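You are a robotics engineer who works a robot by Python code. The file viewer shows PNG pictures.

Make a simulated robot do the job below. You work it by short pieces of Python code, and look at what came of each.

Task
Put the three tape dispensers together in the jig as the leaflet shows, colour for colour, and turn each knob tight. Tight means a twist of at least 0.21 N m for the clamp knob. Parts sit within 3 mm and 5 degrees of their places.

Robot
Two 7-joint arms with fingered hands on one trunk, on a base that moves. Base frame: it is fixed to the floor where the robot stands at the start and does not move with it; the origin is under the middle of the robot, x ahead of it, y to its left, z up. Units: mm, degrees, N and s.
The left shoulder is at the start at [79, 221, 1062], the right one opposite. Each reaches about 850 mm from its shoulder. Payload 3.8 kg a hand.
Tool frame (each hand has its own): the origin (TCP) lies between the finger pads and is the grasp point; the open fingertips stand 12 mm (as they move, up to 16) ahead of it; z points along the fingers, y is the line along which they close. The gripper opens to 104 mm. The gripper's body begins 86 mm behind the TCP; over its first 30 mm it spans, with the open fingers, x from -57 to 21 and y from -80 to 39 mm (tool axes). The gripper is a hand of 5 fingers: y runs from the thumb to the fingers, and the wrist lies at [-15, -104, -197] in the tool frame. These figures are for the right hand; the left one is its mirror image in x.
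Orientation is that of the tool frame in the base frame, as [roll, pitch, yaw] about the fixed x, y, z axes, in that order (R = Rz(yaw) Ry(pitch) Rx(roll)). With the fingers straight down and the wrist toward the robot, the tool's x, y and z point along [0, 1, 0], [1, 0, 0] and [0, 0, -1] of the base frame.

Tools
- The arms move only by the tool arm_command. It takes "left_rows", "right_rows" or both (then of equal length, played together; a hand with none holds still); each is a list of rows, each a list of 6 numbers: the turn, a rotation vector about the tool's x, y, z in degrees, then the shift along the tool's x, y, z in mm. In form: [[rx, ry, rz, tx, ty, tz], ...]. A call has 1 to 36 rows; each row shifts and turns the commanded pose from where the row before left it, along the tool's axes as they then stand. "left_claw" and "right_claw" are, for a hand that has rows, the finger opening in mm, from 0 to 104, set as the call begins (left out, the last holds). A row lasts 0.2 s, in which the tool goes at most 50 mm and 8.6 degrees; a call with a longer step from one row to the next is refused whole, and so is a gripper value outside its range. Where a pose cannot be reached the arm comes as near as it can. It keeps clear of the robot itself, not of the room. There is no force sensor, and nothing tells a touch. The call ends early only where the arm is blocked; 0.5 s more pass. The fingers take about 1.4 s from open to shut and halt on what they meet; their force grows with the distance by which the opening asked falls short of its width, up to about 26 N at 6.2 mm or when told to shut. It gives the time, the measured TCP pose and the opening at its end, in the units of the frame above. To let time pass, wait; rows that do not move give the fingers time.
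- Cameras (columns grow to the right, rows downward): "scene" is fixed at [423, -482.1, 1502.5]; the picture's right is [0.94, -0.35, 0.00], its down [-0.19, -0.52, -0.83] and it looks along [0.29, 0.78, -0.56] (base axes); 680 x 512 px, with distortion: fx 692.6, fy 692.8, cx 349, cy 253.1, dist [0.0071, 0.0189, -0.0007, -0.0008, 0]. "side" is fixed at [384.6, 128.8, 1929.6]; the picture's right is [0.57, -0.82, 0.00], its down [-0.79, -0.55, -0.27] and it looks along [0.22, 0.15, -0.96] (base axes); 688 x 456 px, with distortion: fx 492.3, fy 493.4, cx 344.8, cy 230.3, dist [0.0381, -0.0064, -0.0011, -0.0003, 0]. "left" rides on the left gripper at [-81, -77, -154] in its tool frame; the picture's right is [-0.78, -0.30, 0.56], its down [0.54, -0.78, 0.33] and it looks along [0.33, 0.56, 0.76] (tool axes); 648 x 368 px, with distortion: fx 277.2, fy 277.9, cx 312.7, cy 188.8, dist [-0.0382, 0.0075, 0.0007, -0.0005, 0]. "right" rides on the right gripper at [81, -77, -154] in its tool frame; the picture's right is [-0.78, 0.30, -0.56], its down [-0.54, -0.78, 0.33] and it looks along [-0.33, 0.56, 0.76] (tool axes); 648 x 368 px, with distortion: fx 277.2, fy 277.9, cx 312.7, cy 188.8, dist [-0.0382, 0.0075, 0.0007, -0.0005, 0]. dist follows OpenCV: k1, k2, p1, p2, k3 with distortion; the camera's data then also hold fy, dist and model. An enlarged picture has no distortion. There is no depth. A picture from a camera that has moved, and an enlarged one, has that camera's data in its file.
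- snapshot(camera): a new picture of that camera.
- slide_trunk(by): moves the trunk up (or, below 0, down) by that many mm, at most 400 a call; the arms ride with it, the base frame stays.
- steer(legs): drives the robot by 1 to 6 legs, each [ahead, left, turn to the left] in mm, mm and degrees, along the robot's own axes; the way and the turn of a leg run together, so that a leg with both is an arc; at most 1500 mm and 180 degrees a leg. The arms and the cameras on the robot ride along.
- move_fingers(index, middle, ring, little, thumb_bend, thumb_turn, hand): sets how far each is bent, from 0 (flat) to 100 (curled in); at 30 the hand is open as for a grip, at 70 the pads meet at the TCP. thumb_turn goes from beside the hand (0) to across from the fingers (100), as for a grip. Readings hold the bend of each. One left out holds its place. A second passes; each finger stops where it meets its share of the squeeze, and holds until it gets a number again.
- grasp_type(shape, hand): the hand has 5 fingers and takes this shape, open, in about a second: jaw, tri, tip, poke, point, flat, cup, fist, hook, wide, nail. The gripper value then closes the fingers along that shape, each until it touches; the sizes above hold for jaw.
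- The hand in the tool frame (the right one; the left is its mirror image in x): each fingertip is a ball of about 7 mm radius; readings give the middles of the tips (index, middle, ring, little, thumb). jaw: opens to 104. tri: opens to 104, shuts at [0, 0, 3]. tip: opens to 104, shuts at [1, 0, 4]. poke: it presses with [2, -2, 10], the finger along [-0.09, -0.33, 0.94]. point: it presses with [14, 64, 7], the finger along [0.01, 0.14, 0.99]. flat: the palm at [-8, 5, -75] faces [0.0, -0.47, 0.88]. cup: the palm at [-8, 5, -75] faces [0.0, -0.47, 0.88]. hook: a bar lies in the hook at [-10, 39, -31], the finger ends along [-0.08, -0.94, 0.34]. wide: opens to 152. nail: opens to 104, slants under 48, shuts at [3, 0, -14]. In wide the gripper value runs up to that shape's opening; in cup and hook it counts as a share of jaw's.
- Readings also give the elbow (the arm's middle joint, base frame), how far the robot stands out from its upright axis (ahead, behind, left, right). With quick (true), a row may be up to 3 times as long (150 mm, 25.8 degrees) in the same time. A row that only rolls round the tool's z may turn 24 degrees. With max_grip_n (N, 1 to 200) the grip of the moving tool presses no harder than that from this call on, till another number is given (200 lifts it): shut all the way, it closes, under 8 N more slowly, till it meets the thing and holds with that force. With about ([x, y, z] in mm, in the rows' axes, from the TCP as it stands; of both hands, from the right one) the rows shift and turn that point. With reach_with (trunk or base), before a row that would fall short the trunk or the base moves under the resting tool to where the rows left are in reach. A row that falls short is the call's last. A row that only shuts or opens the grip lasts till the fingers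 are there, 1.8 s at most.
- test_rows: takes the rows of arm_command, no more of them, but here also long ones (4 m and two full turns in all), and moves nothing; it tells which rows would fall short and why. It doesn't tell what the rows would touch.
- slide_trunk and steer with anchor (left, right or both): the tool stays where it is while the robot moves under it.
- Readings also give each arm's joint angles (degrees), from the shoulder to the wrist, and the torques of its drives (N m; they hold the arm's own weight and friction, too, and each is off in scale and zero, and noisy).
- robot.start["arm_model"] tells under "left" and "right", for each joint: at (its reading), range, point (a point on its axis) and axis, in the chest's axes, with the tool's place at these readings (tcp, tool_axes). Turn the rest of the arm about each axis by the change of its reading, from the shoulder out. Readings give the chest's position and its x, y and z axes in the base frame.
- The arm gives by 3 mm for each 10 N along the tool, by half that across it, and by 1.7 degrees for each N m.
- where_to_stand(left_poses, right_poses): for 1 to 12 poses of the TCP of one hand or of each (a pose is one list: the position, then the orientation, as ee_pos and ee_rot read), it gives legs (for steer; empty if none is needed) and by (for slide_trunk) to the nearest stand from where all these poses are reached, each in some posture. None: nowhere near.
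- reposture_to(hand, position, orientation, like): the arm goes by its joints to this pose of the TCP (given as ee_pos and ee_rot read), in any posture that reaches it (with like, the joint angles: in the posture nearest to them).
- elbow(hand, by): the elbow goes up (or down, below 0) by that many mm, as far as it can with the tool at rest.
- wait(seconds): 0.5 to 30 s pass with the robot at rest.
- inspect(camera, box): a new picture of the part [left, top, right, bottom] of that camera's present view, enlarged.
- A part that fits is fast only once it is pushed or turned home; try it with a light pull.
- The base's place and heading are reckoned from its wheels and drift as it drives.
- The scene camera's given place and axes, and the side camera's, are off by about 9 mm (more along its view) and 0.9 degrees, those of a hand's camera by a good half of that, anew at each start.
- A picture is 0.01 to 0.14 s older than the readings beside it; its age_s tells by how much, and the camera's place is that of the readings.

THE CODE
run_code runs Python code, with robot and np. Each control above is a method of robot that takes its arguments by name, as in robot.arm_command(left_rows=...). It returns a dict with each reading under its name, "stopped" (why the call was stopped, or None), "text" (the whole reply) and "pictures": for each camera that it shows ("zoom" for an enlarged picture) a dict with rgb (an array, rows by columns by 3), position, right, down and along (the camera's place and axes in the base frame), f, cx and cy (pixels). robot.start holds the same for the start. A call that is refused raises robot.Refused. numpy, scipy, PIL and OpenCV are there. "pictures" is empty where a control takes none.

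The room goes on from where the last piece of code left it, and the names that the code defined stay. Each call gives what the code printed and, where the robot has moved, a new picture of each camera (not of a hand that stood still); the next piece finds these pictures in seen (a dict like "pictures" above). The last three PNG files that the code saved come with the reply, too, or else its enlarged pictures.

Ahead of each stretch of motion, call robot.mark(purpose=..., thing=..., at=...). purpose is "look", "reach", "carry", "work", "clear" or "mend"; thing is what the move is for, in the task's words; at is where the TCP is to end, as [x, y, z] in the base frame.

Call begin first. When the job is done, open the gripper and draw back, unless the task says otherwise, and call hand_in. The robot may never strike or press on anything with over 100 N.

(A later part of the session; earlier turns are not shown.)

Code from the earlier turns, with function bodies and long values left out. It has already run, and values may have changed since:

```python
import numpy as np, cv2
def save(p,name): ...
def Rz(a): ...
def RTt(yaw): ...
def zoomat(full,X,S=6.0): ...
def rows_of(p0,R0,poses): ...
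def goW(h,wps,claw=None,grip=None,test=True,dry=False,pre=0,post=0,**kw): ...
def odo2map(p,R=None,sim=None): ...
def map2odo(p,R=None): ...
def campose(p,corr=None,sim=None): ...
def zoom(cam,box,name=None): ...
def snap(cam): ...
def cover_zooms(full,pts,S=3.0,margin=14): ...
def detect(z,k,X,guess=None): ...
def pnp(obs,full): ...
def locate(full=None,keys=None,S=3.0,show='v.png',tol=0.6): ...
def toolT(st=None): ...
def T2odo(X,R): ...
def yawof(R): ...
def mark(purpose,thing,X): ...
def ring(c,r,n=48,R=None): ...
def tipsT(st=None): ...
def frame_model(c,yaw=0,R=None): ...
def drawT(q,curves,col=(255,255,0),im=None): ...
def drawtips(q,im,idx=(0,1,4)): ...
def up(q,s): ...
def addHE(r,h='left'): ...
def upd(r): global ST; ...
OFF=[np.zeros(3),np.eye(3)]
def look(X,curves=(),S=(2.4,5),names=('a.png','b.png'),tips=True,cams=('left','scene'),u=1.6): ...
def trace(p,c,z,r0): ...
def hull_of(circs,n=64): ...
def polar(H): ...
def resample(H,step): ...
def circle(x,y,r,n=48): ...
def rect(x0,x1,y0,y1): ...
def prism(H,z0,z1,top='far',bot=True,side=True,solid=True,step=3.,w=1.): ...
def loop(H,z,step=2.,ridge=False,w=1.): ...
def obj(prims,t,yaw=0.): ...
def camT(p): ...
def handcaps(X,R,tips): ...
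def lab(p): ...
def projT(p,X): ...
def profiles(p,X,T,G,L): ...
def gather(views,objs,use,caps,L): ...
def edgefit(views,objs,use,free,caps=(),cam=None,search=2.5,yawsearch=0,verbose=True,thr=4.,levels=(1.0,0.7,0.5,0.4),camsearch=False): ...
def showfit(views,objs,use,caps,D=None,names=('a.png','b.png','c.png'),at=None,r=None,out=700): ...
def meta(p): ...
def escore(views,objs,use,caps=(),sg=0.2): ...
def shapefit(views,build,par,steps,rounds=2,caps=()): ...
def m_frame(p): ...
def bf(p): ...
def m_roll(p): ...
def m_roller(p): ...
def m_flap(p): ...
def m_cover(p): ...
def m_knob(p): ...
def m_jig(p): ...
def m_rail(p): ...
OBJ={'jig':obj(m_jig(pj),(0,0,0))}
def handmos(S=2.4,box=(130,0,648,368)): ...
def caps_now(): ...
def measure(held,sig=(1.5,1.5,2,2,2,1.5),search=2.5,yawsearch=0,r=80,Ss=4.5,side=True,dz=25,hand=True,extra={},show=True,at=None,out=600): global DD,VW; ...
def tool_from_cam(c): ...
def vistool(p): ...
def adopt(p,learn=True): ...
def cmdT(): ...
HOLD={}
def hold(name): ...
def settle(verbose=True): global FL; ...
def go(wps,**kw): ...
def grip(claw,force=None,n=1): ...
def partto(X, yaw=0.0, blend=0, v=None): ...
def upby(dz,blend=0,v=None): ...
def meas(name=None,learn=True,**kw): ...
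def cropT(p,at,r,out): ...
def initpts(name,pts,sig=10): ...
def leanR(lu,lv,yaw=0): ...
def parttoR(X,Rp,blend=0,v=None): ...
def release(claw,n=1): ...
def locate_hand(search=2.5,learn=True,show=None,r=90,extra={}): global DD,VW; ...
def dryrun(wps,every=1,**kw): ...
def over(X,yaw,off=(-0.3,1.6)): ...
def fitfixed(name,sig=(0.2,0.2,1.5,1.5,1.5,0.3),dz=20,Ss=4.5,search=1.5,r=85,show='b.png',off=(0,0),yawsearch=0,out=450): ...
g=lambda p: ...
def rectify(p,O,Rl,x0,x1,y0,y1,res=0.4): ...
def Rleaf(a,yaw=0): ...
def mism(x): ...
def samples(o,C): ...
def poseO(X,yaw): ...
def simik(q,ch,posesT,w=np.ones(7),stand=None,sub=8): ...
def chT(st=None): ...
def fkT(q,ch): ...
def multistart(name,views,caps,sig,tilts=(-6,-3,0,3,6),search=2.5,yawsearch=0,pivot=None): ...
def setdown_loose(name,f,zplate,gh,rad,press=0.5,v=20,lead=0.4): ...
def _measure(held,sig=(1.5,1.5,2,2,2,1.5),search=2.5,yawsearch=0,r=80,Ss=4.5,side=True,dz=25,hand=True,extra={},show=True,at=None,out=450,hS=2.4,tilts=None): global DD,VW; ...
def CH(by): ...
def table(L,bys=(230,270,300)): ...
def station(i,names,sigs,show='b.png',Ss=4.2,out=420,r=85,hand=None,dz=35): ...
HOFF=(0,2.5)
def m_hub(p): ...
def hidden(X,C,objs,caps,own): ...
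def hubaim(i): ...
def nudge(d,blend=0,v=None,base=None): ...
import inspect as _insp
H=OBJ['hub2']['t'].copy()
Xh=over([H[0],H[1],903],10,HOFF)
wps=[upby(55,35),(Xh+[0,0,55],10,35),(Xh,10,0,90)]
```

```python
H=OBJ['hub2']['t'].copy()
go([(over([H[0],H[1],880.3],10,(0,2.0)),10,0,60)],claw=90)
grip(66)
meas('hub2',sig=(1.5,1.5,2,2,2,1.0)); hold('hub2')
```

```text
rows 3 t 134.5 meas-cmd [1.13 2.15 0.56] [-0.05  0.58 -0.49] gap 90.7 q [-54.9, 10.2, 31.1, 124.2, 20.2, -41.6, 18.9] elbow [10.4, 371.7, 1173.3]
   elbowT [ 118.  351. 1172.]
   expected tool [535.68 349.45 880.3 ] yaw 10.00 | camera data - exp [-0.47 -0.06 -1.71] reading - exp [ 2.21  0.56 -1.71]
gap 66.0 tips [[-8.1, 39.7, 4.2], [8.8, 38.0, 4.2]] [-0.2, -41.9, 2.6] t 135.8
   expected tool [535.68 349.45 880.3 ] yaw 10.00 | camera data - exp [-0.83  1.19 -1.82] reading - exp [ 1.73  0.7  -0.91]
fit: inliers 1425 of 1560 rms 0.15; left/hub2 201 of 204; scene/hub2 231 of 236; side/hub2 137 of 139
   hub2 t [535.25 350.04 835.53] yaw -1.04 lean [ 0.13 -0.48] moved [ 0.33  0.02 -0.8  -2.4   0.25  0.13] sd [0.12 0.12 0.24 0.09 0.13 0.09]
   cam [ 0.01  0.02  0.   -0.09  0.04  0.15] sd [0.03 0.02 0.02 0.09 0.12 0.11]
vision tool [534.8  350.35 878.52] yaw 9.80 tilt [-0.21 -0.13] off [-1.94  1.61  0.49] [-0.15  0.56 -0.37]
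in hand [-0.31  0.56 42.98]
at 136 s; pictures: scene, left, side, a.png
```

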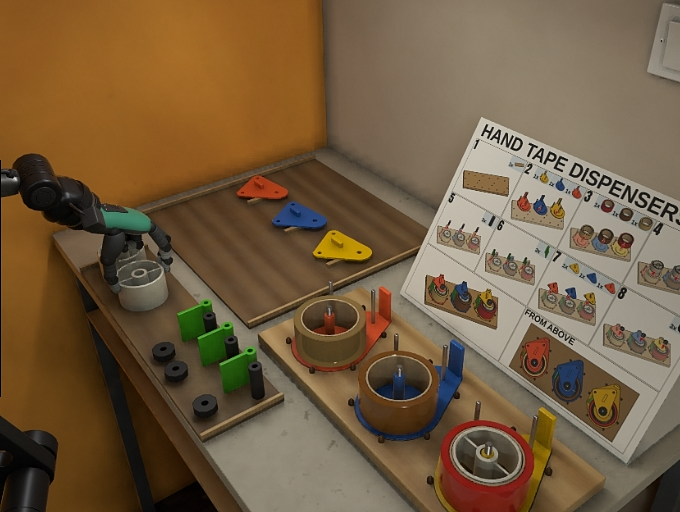

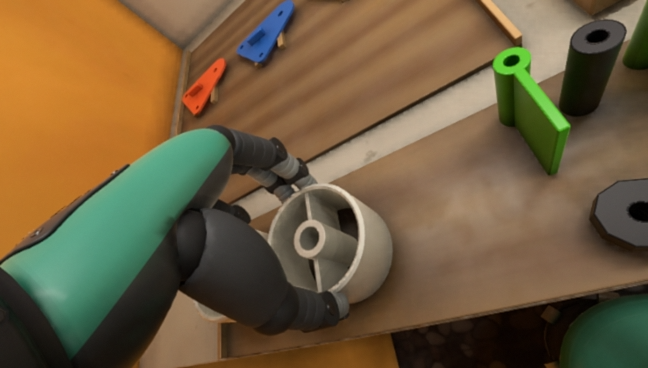

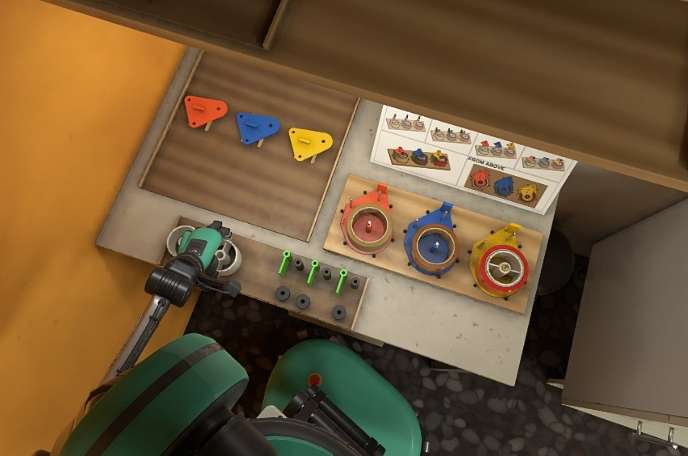

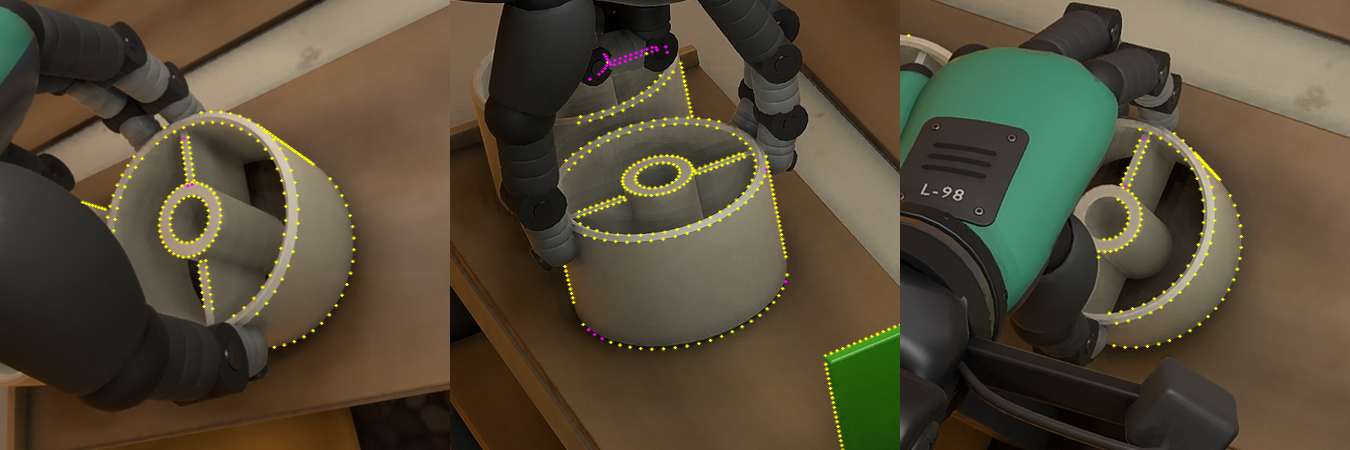

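```python
H=OBJ['hub2']['t'].copy(); A=hubaim(2)
mark('carry','hub',partto([A[0],A[1],866],-90)[0])
wps=[partto([H[0]+8,H[1]-3,905],0,25),partto([H[0]+45,H[1]-70,945],-15,40),partto([A[0]-10,A[1]+30,945],-88,20),partto([A[0],A[1],923],-90,0,70)]
dryrun(wps+[partto([A[0],A[1],870],-90)])
go(wps)
meas(tilts=(-3,0,3),sig=(3,3,3,2,2,1.5))
print('aim',A,'err',OBJ['hub2']['t'][:2]-A)
```

```text
every row is in reach
rows 16 t 139.7 meas-cmd [ 1.44  0.54 -0.8 ] [-0.13  0.13 -0.13] gap 66.8 q [26.4, 26.0, -30.4, 89.7, 53.4, -68.1, -31.3] elbow [376.4, 381.4, 1131.1]
   elbowT [ 472.  257. 1130.]
   expected tool [697.8  -86.17 965.98] yaw -79.16 | camera data - exp [ 1.31 -0.23 -0.68] reading - exp [ 2.94 -1.98 -1.29]
fit: inliers 1712 of 2140 rms 0.19; left/hub2 197 of 207; scene/hub2 184 of 213; side/hub2 131 of 140
   hub2 t [698.3  -86.5  921.46] yaw -89.43 lean [0.24 0.06] moved [-0.17  0.25 -0.15 -0.14  0.05 -0.28] sd [0.14 0.15 0.25 0.12 0.1  0.1 ]
   cam [-0.12 -0.03  0.01 -0.11  0.49 -0.55] sd [0.04 0.05 0.03 0.19 0.18 0.16]
vision tool [698.77 -86.01 965.08] yaw -78.90 tilt [-0.23 -0.16] off [-1.06  2.04 -0.41] [-0.25  0.13 -0.12]
in hand [-0.36  0.31 43.62]
aim [697.14 -86.72] err [1.16 0.22]
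at 140 s; pictures: scene, left, side, a.png
```

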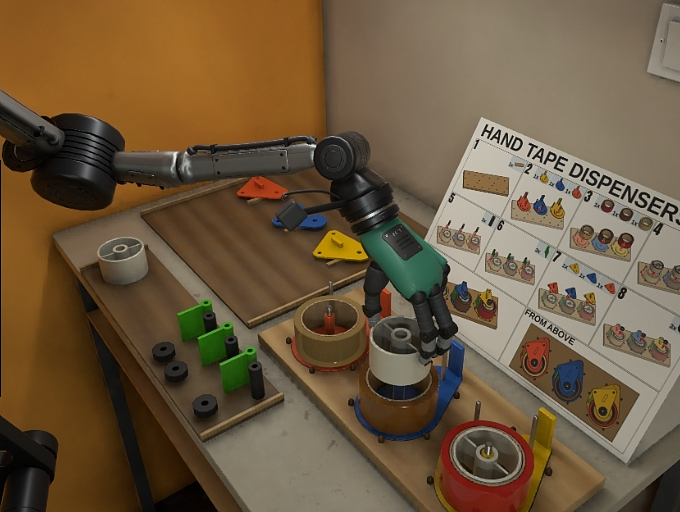

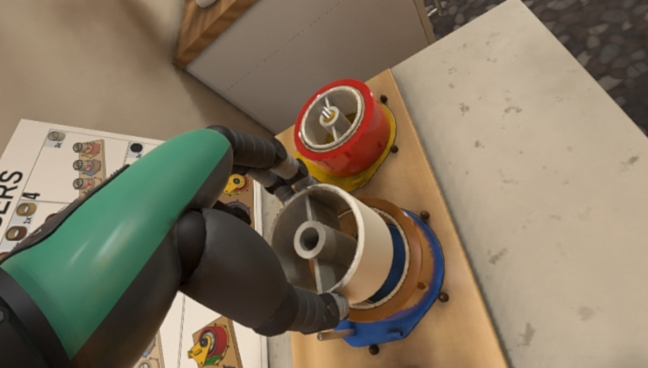

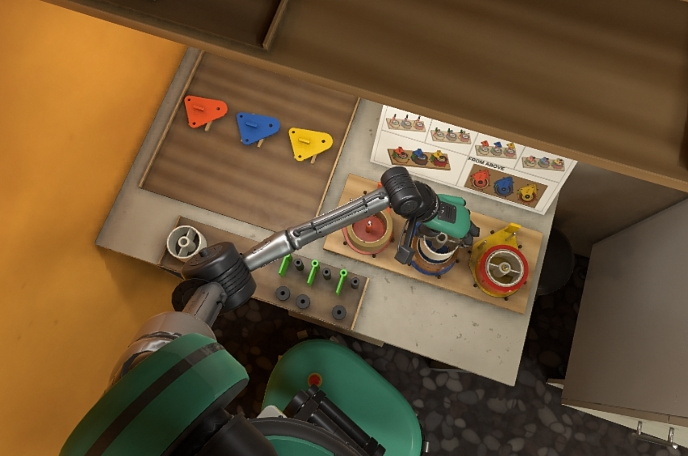

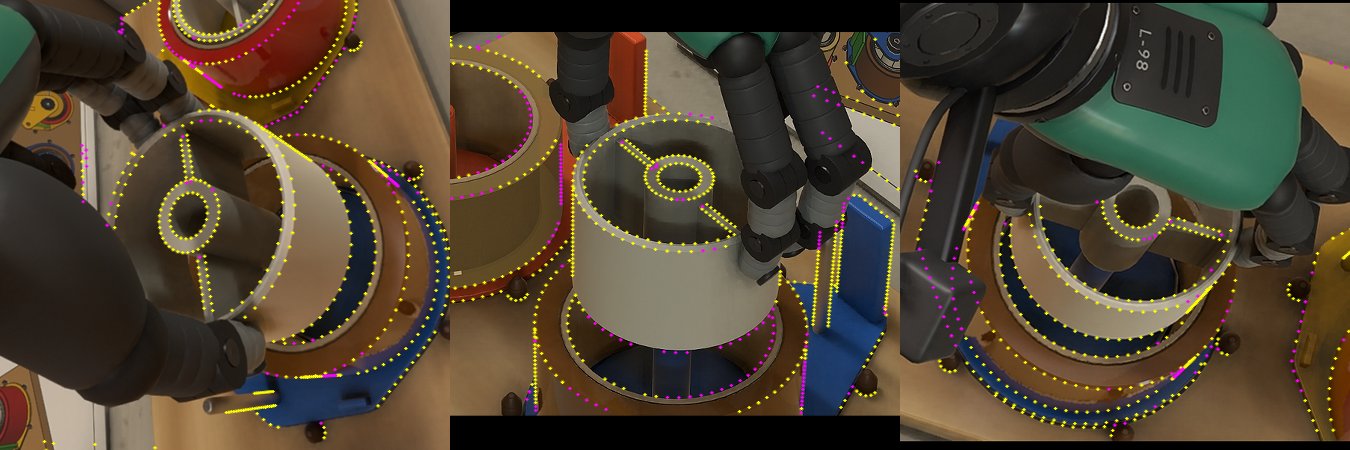

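```python
A=hubaim(2)
go([partto([A[0]+0.2,A[1],906],-90,0,45)])
meas(sig=(1,1,1,1.5,1.5,1.5))
print('aim',A,'err',OBJ['hub2']['t'][:2]-A)
```

```text
rows 2 t 140.4 meas-cmd [ 0.46  1.82 -1.25] [-0.2   0.26 -0.06] gap 67.5 q [25.6, 25.5, -30.9, 87.9, 53.5, -66.2, -33.1] elbow [372.1, 380.0, 1126.0]
   elbowT [ 468.  256. 1125.]
   expected tool [697.62 -86.28 949.62] yaw -79.47 | camera data - exp [-0.13  0.23 -2.49] reading - exp [ 1.4  -0.63 -0.84]
fit: inliers 1636 of 2039 rms 0.18; left/hub2 201 of 210; scene/hub2 181 of 202; side/hub2 122 of 132
   hub2 t [696.53 -86.49 905.72] yaw -90.27 lean [0.31 0.17] moved [-0.17  0.31 -0.27 -0.8   0.23 -0.28] sd [0.14 0.14 0.24 0.12 0.1  0.1 ]
   cam [-0.09 -0.04  0.   -0.15  0.34 -0.37] sd [0.04 0.05 0.03 0.19 0.18 0.17]
vision tool [697.12 -86.24 949.32] yaw -79.39 tilt [-0.16 -0.17] off [-1.55  1.93 -0.71] [-0.37  0.28 -0.03]
in hand [-0.48  0.03 43.6 ]
aim [697.14 -86.72] err [-0.6   0.23]
at 140 s; pictures: scene, left, side, a.png
```

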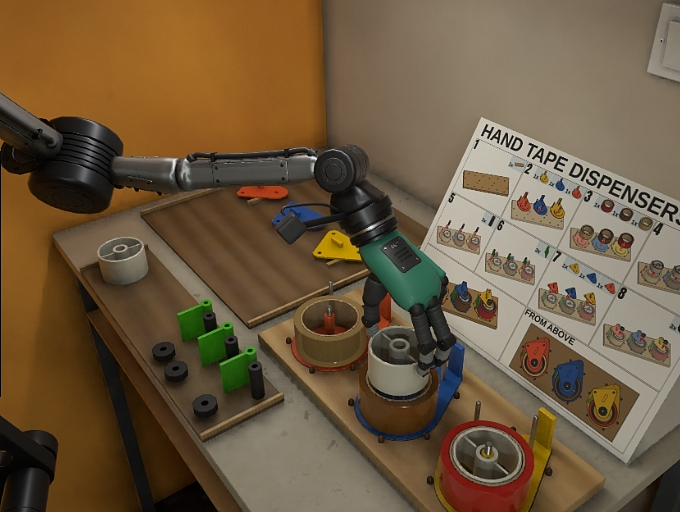

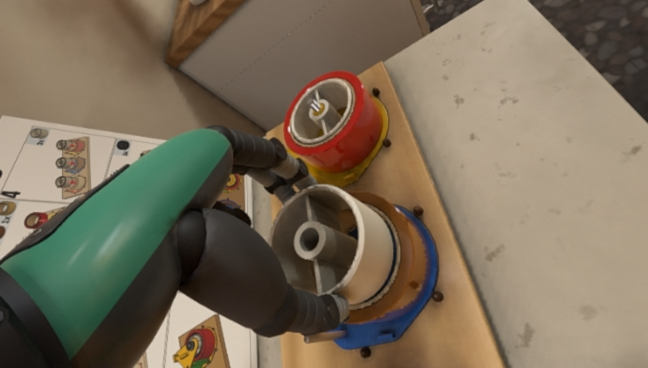

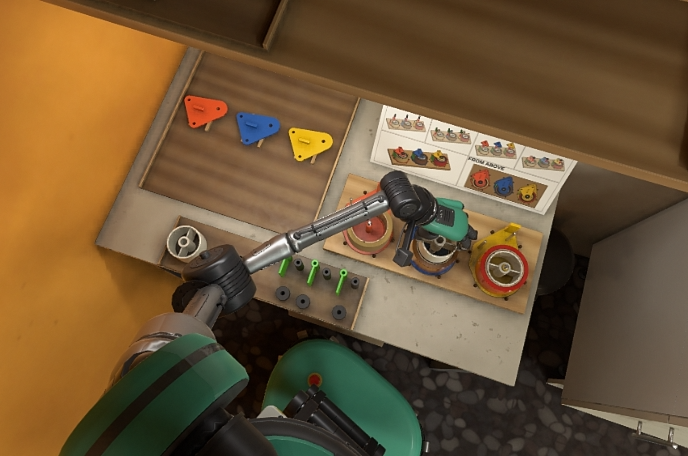

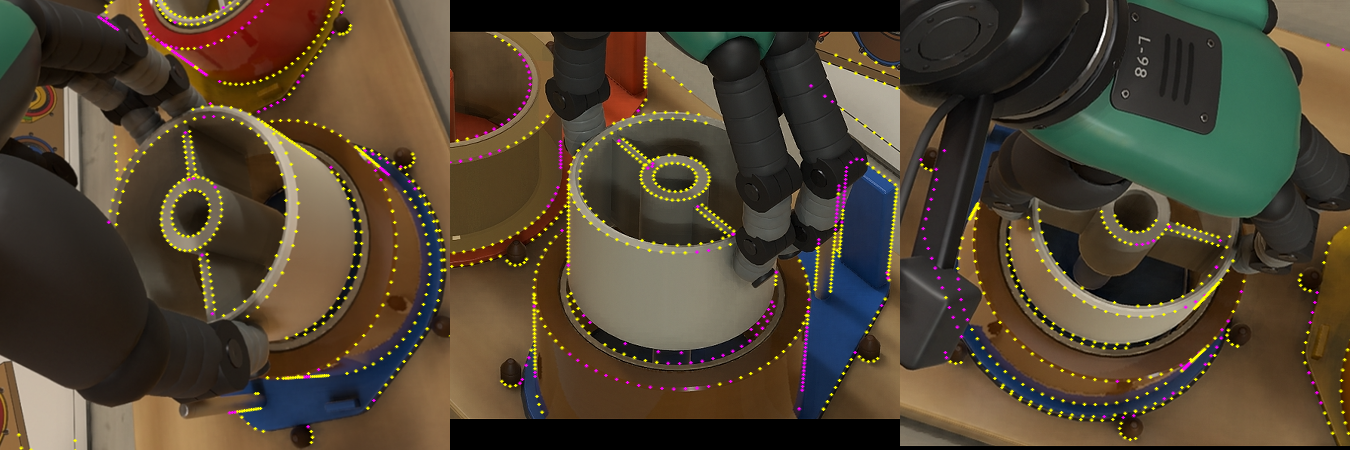

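```python
A=hubaim(2); e=OBJ['hub2']['t'][:2]-A
go([nudge([-0.8*e[0],-0.65*e[1],-10],0,25)])
meas(sig=(1,1,1,1.5,1.5,2.5))
print('aim',A,'err',OBJ['hub2']['t'][:2]-A, HOLD['t'])
```

```text
rows 2 t 141.3 meas-cmd [ 0.16  0.93 -1.55] [-0.2   0.26 -0.06] gap 67.5 q [25.3, 25.1, -31.2, 86.3, 53.4, -64.9, -34.2] elbow [370.7, 376.6, 1125.2]
   elbowT [ 465.  254. 1124.]
   expected tool [697.61 -86.39 939.32] yaw -79.39 | camera data - exp [ 0.75  1.08 -2.47] reading - exp [ 1.35 -1.44 -0.84]
fit: inliers 1553 of 1914 rms 0.19; left/hub2 180 of 188; scene/hub2 174 of 184; side/hub2 99 of 107
   hub2 t [696.79 -86.66 894.8 ] yaw -90.23 lean [0.5  0.09] moved [ 0.08  0.19  0.03 -0.23 -0.01 -0.93] sd [0.17 0.17 0.25 0.14 0.12 0.1 ]
   cam [-0.09 -0.04  0.01 -0.16  0.26 -0.44] sd [0.04 0.05 0.03 0.17 0.18 0.18]
vision tool [697.57 -86.54 938.29] yaw -79.41 tilt [-0.24 -0.22] off [-1.54  1.78 -1.74] [-0.44  0.34 -0.06]
in hand [-0.58 -0.17 43.5 ]
aim [697.14 -86.72] err [-0.35  0.07] [-0.58 -0.17 43.5 ]
at 141 s; pictures: scene, left, side, a.png
```

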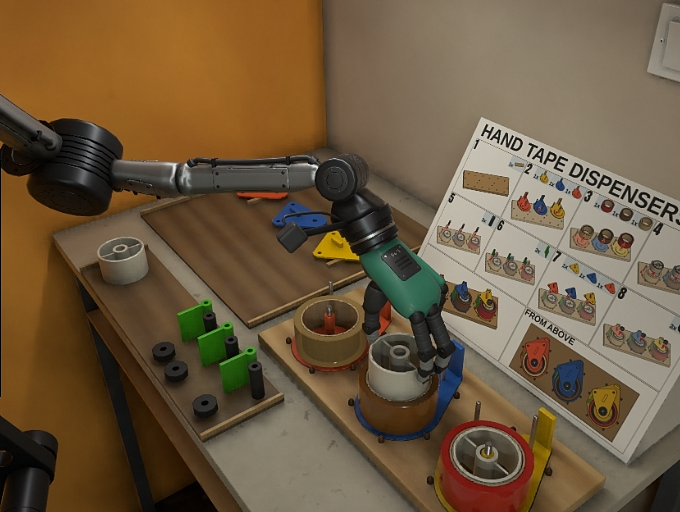

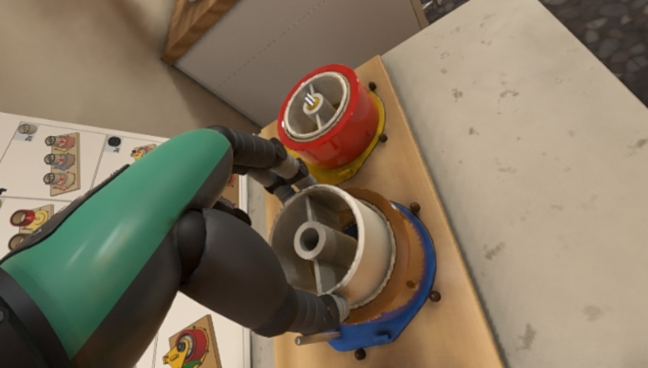

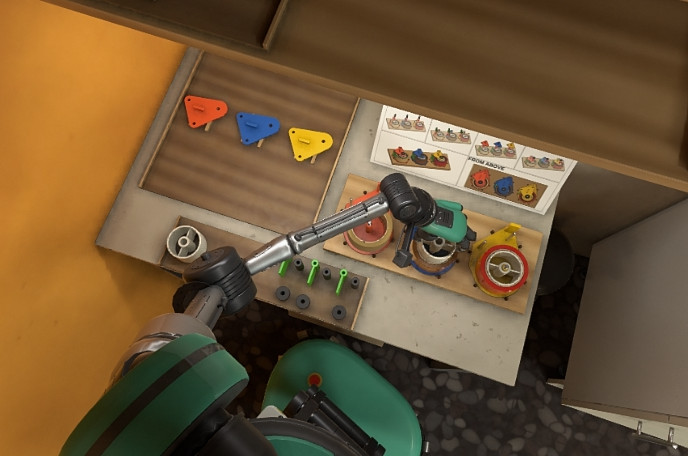

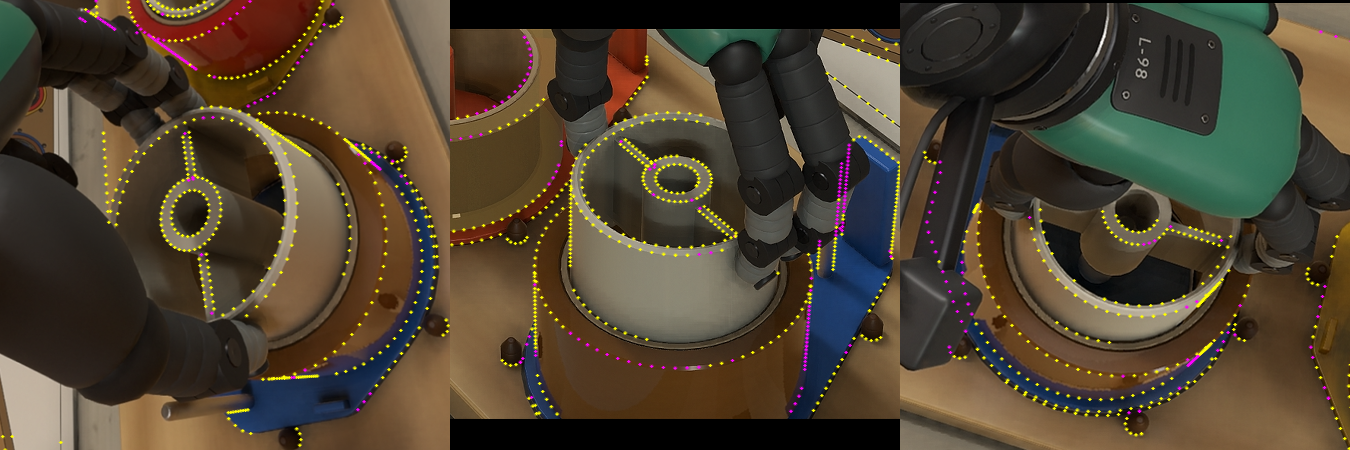

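```python
X,R=cmdT()
go([nudge([0.1,0,914.0-X[2]],0,45)])
meas(sig=(1,1,1,1.5,1.5,2.5))
print(HOLD['t'])
```

```text
rows 3 t 142.2 meas-cmd [ 0.46  0.71 -3.26] [ 0.24  0.04 -0.05] gap 67.5 q [24.6, 24.1, -31.9, 82.9, 53.0, -62.1, -36.4] elbow [369.7, 372.1, 1121.0]
   elbowT [ 463.  250. 1120.]
   expected tool [697.67 -86.54 914.  ] yaw -79.41 | camera data - exp [ 0.5   1.67 -0.99] reading - exp [ 1.61 -1.59 -1.51]
fit: inliers 1538 of 1909 rms 0.18; left/hub2 168 of 175; scene/hub2 161 of 168; side/hub2 78 of 86
   hub2 t [697.03 -86.14 870.29] yaw -90.41 lean [ 0.22 -0.12] moved [ 0.21 -0.28 -0.17  0.14  0.51 -0.21] sd [0.21 0.22 0.26 0.2  0.17 0.11]
   cam [-0.1  -0.02  0.02 -0.1   0.26 -0.49] sd [0.05 0.06 0.03 0.2  0.18 0.21]
vision tool [697.54 -86.16 913.76] yaw -79.43 tilt [-0.02  0.09] off [-1.77  2.11 -1.98] [-0.08  0.21 -0.08]
in hand [-0.5  -0.03 43.47]
[-0.5  -0.03 43.47]
at 142 s; pictures: scene, left, side, a.png
```

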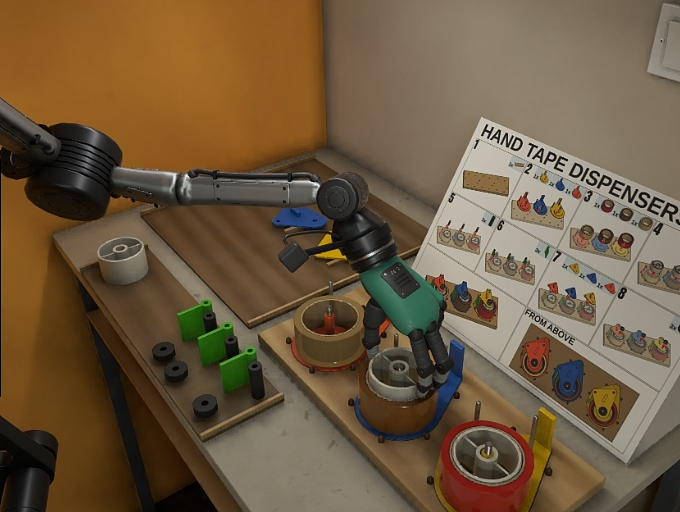

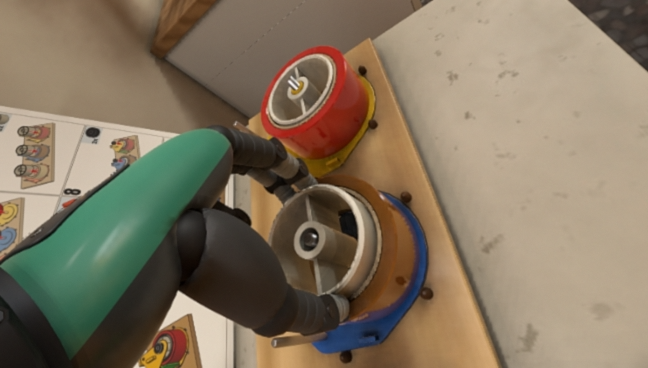

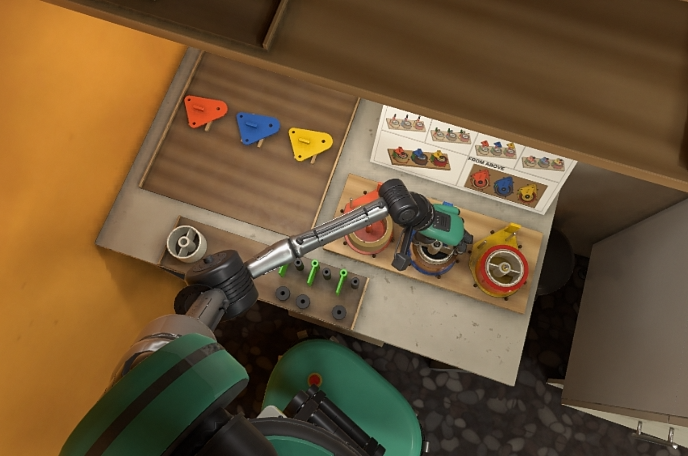

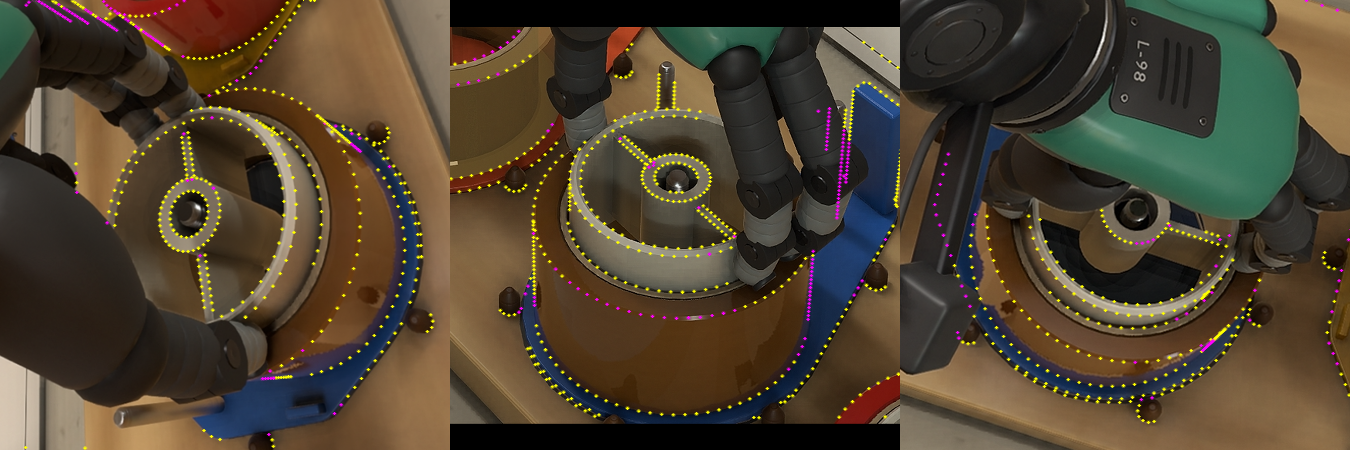

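```python
mark('clear','hub',cmdT()[0])
release(86)
OBJ['hub2']['t'][2]=856.6; OBJ['hub2']['R']=Rz(-90.3)
meas('hub2',sig=(0.7,0.7,2,1.5,1.5,3),dz=40,extra={'rollBrown':(0.3,0.3,0.01,1,1,0.3),'frameB':(0.1,0.1,0.5,0.7,0.7,0.2)})
fitfixed('hub1',show='b.png')
```

```text
gap 85.3 tips [[-9.6, 50.1, 4.2], [9.2, 50.6, 4.1]] [0.8, -51.1, 2.9] t 143.7
   expected tool [697.54 -86.16 913.76] yaw -79.43 | camera data - exp [ 0.57  1.42 -0.79] reading - exp [ 1.77 -1.89 -1.38]
fit: inliers 1432 of 1755 rms 0.17; left/frameB 31 of 42; left/rollBrown 103 of 117; left/hub2 129 of 139; scene/frameB 102 of 141; scene/rollBrown 93 of 126; scene/hub2 104 of 106; side/frameB 31 of 48; side/rollBrown 83 of 102; side/hub2 80 of 85
   hub2 t [697.19 -87.27 856.35] yaw -90.34 lean [-0.12  0.08] moved [-0.08 -0.12 -0.04  0.16 -1.13 -0.25] sd [0.2  0.23 1.4  0.23 0.18 0.12]
   rollBrown t [696.23 -86.67 853.85] yaw 0.00 lean [-0.11  0.13] moved [-0.13 -0.11  0.   -0.05 -0.1  -0.12] sd [0.17 0.13 0.01 0.11 0.13 0.15]
   frameB t [697.5  -86.94 850.48] yaw -0.11 lean [-0.    0.01] moved [-0.01 -0.    0.07 -0.1  -0.13  0.03] sd [0.09 0.09 0.12 0.11 0.13 0.17]
   cam [-0.06  0.    0.01 -0.01  0.23 -0.25] sd [0.05 0.06 0.03 0.22 0.19 0.23]
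vision tool [697.54 -86.03 913.86] yaw -79.41 tilt [0.04 0.25] off [-1.81  2.23 -1.88] [ 0.09  0.2  -0.06]
fit: inliers 545 of 558 rms 0.12; scene/hub1 272 of 279; side/hub1 273 of 279
   hub1 t [537.81 435.94 835.37] yaw -0.21 lean [ 0.14 -0.13] moved [ 0.04  0.03  0.01 -0.02  0.04 -0.01] sd [0.12 0.1  0.23 0.08 0.12 0.08]
at 144 s; pictures: scene, left, side, a.png, b.png
```

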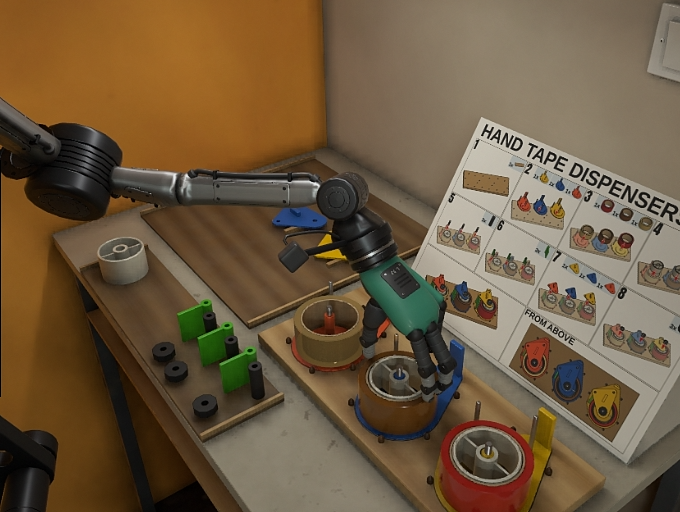

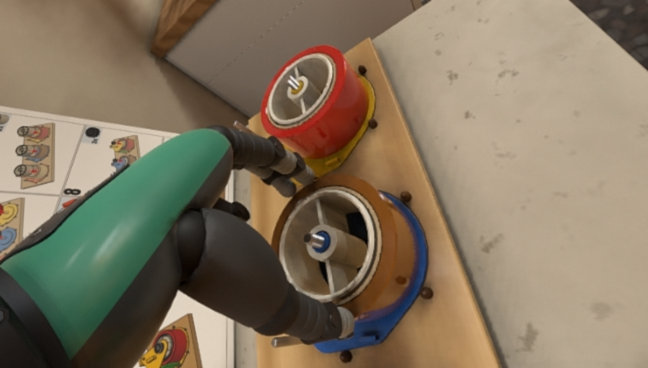

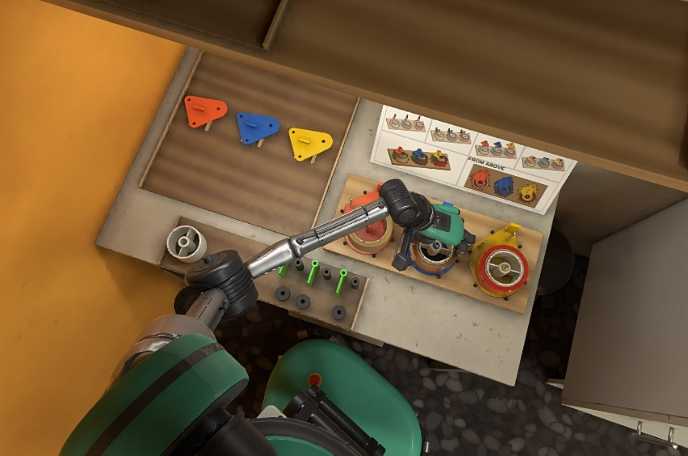

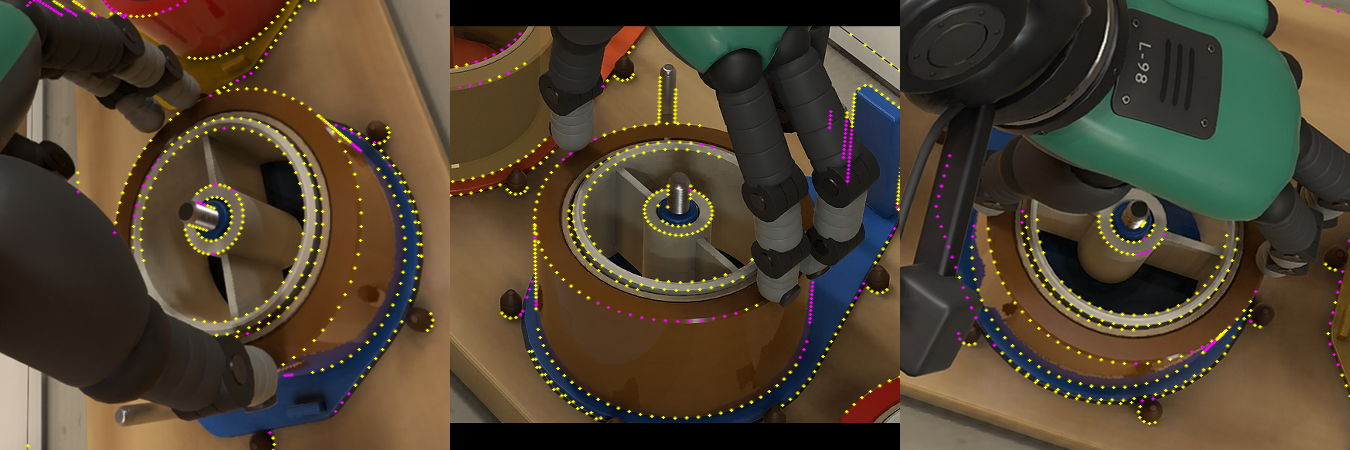

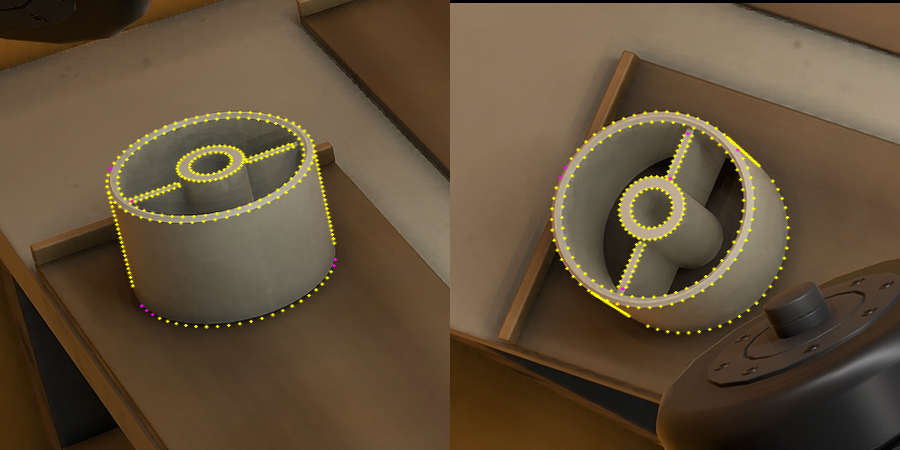

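```python
H=OBJ['hub1']['t'].copy()
for yw in (10,5,0):
    Xh=over([H[0],H[1],903],yw,HOFF)
    wps=[upby(55,35),(Xh+[0,0,55],yw,35),(Xh,yw,0,90)]
    dryrun(wps+[(Xh-[0,0,24],yw)])
print(robot.start['arm_model']['left'])
```

```text
every row is in reach
every row is in reach
every row is in reach
(q, ch, posesT, w=array([1., 1., 1., 1., 1., 1., 1.]), stand=None, sub=8)
{'at': [-15.75, 83.56, 94.44, 118.78, 101.7, -115.17, 24.84], 'range': [[-66.0, 170.0], [-23.0, 147.0], [-147.0, 147.0], [2.0, 144.0], [-164.0, 164.0], [-115.0, 115.0], [-172.0, 172.0]], 'point': [[39.7, 151.9, 0.2], [39.7, 221.0, 0.2], [37.0, 308.0, -9.2], [36.5, 514.4, -2.4], [57.9, 501.9, 103.7], [99.2, 417.0, 305.8], [141.9, 417.0, 271.3]], 'axis': [[0.0, -1.0, -0.0001], [0.9625, 0.0001, -0.2713], [0.0305, -0.9937, 0.1079], [0.9805, 0.0087, -0.1964], [-0.1849, 0.3805, -0.9061], [-0.2643, -0.9073, -0.3271], [-0.7781, 0.0002, 0.6282]], 'slides': [False, False, False, False, False, False, False], 'tcp': [248.4, 402.0, 139.9], 'tool_axes': [[0.0004, 1.0, 0.0003], [0.9699, -0.0005, 0.2433], [0.2433, 0.0002, -0.9699]]}
at 144 s; pictures: scene, side
```

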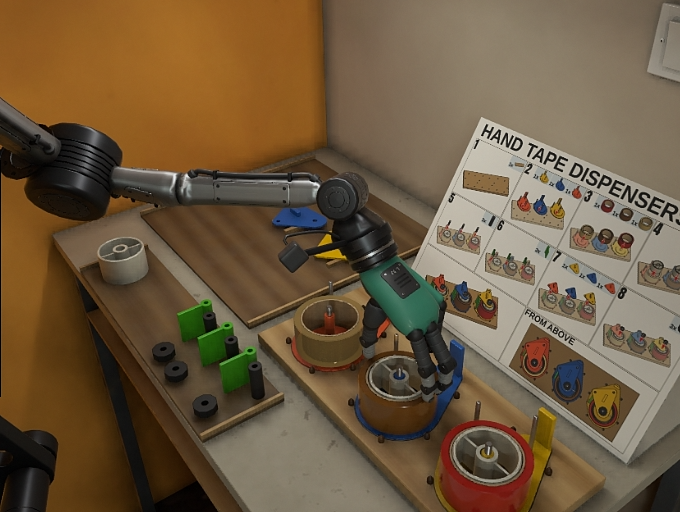

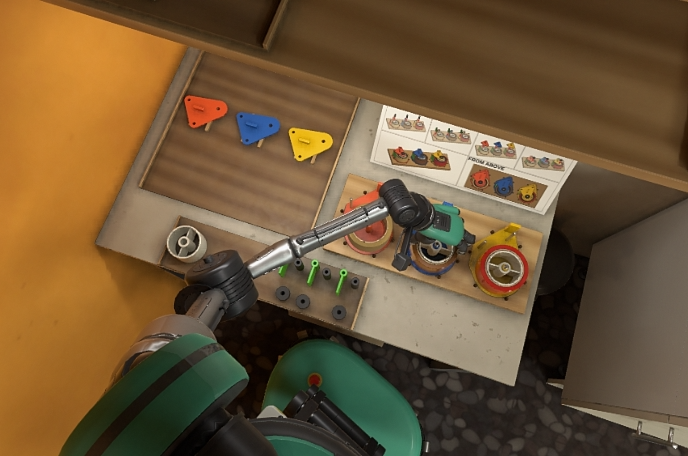

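```python
H=OBJ['hub1']['t'].copy()
Xh=over([H[0],H[1],902],10,HOFF)
mark('reach','hub',over([H[0],H[1],881],10,HOFF))
wps=[upby(55,35),(Xh+[0,0,55],10,35),(Xh,10,0,90)]
go(wps,claw=94)
meas('hub1',sig=(0.2,0.2,1,1,1,0.3))
OBJ['hub2']['R']=Rz(-90.3)
station(2,['hub2','rollBrown','frameB'],[(0.5,0.5,3,1,1,1),(0.3,0.3,0.01,1,1,0.3),(0.1,0.1,0.5,0.7,0.7,0.2)])
```

```text
rows 17 t 147.6 meas-cmd [1.89 1.63 0.1 ] [ 0.27  0.29 -0.07] gap 93.8 q [-51.5, 8.1, 46.6, 118.5, 41.2, -45.8, -3.4] elbow [17.6, 365.8, 1163.4]
   elbowT [ 124.  343. 1162.]
   expected tool [535.35 435.51 902.  ] yaw 10.00 | camera data - exp [ 1.52 -1.64  1.33] reading - exp [ 3.37 -1.62  1.99]
fit: inliers 941 of 1089 rms 0.14; left/hub1 251 of 268; scene/hub1 265 of 279; side/hub1 211 of 228
   hub1 t [537.78 435.9  835.38] yaw -0.23 lean [ 0.16 -0.13] moved [-0.    0.02 -0.02 -0.03 -0.05  0.02] sd [0.11 0.09 0.18 0.08 0.12 0.08]
   cam [ 0.01 -0.   -0.05 -0.16  0.54 -0.09] sd [0.04 0.03 0.03 0.11 0.19 0.24]
vision tool [536.63 434.49 903.31] yaw 9.97 tilt [-0.06  0.27] off [-0.29  1.61 -0.57] [ 0.34  0.34 -0.09]
fit: inliers 1397 of 1677 rms 0.17; scene/frameB 189 of 197; scene/rollBrown 133 of 166; scene/hub2 128 of 136; side/frameB 214 of 245; side/rollBrown 115 of 172; side/hub2 158 of 167
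   hub2 t [697.14 -87.07 856.16] yaw -90.44 lean [ 0.02 -0.03] moved [ 0.03  0.02 -0.14 -0.05  0.21 -0.18] sd [0.2  0.23 1.58 0.21 0.17 0.11]
   rollBrown t [696.38 -86.77 853.66] yaw 0.00 lean [-0.13  0.42] moved [-0.29 -0.03  0.    0.15 -0.1  -0.19] sd [0.18 0.15 0.01 0.12 0.14 0.15]
   frameB t [697.52 -86.74 850.48] yaw -0.22 lean [-0.01  0.02] moved [-0.01 -0.01 -0.11  0.03  0.2   0.  ] sd [0.08 0.08 0.08 0.08 0.1  0.15]
at 148 s; pictures: scene, left, side, a.png, b.png
```

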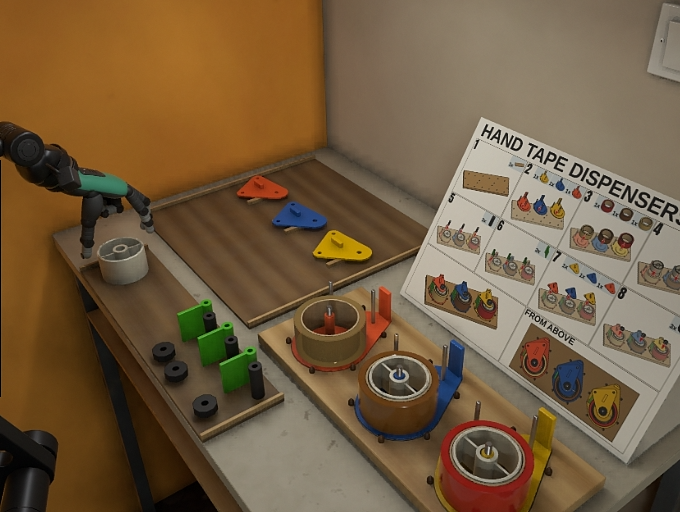

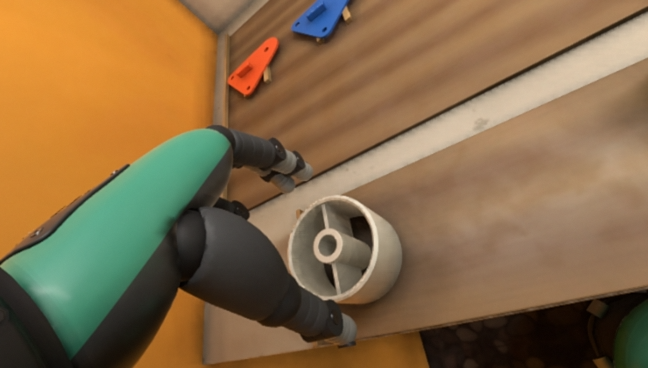

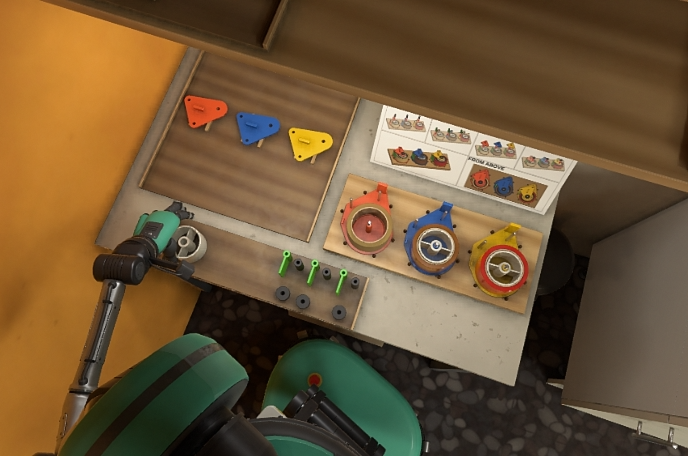

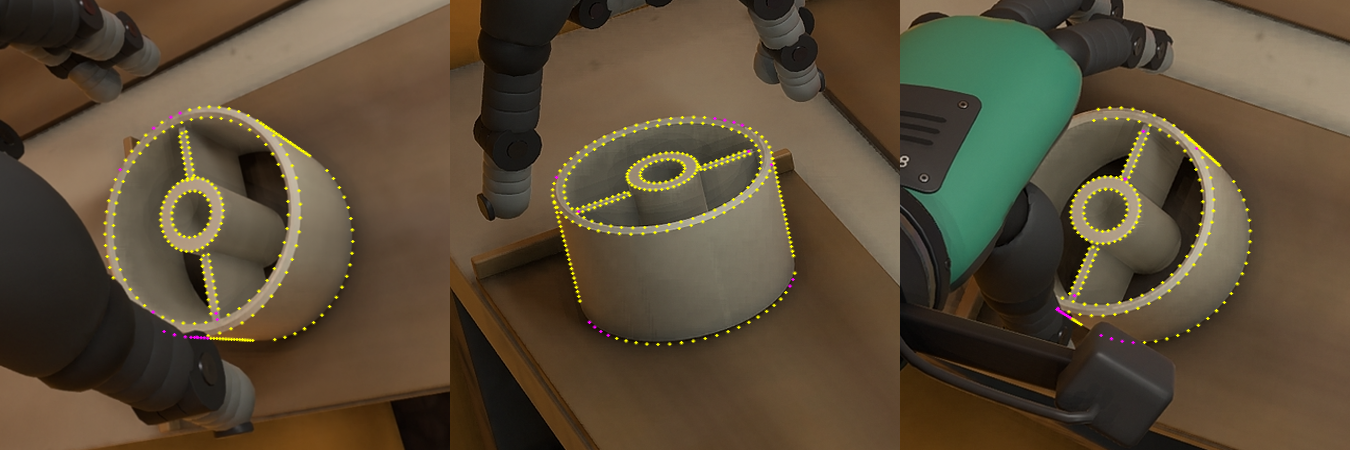

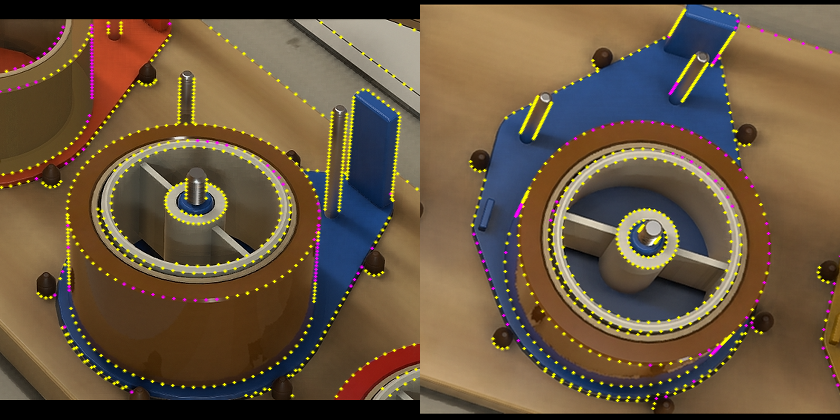

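```python
H=OBJ['hub1']['t'].copy()
go([(over([H[0],H[1]-0.3,880.5],10,(0,1.6)),10,0,60)],claw=90)
grip(66)
meas('hub1',sig=(1.5,1.5,2,2,2,1.0)); hold('hub1')
```

```text
rows 3 t 148.6 meas-cmd [ 0.62  2.15 -0.08] [-0.02  0.16 -0.2 ] gap 90.9 q [-50.5, 8.5, 44.9, 114.3, 42.3, -42.7, -5.5] elbow [19.8, 366.6, 1161.9]
   elbowT [ 126.  343. 1161.]
   expected tool [536.21 435.32 880.5 ] yaw 10.00 | camera data - exp [-0.78  0.09 -0.94] reading - exp [1.03 0.26 0.49]
gap 66.7 tips [[-9.1, 41.4, 3.8], [8.5, 40.4, 4.4]] [-0.5, -40.3, 2.1] t 149.7
   expected tool [536.21 435.32 880.5 ] yaw 10.00 | camera data - exp [-1.12  0.15 -1.3 ] reading - exp [0.71 0.25 0.09]
fit: inliers 790 of 881 rms 0.13; left/hub1 187 of 202; scene/hub1 231 of 238; side/hub1 166 of 170
   hub1 t [536.36 436.29 835.51] yaw -1.18 lean [ 0.19 -0.21] moved [ 0.08  0.03 -0.95 -1.42  0.39  0.13] sd [0.13 0.13 0.23 0.1  0.15 0.09]
   cam [ 0.    0.05 -0.07 -0.22  0.42  0.38] sd [0.04 0.04 0.03 0.13 0.21 0.3 ]
vision tool [534.85 436.6  879.94] yaw 9.94 tilt [ 0.01 -0.39] off [-1.96  2.46 -1.12] [-0.03  0.23 -0.16]
in hand [-0.28  1.49 44.43]
at 150 s; pictures: scene, left, side, a.png
```

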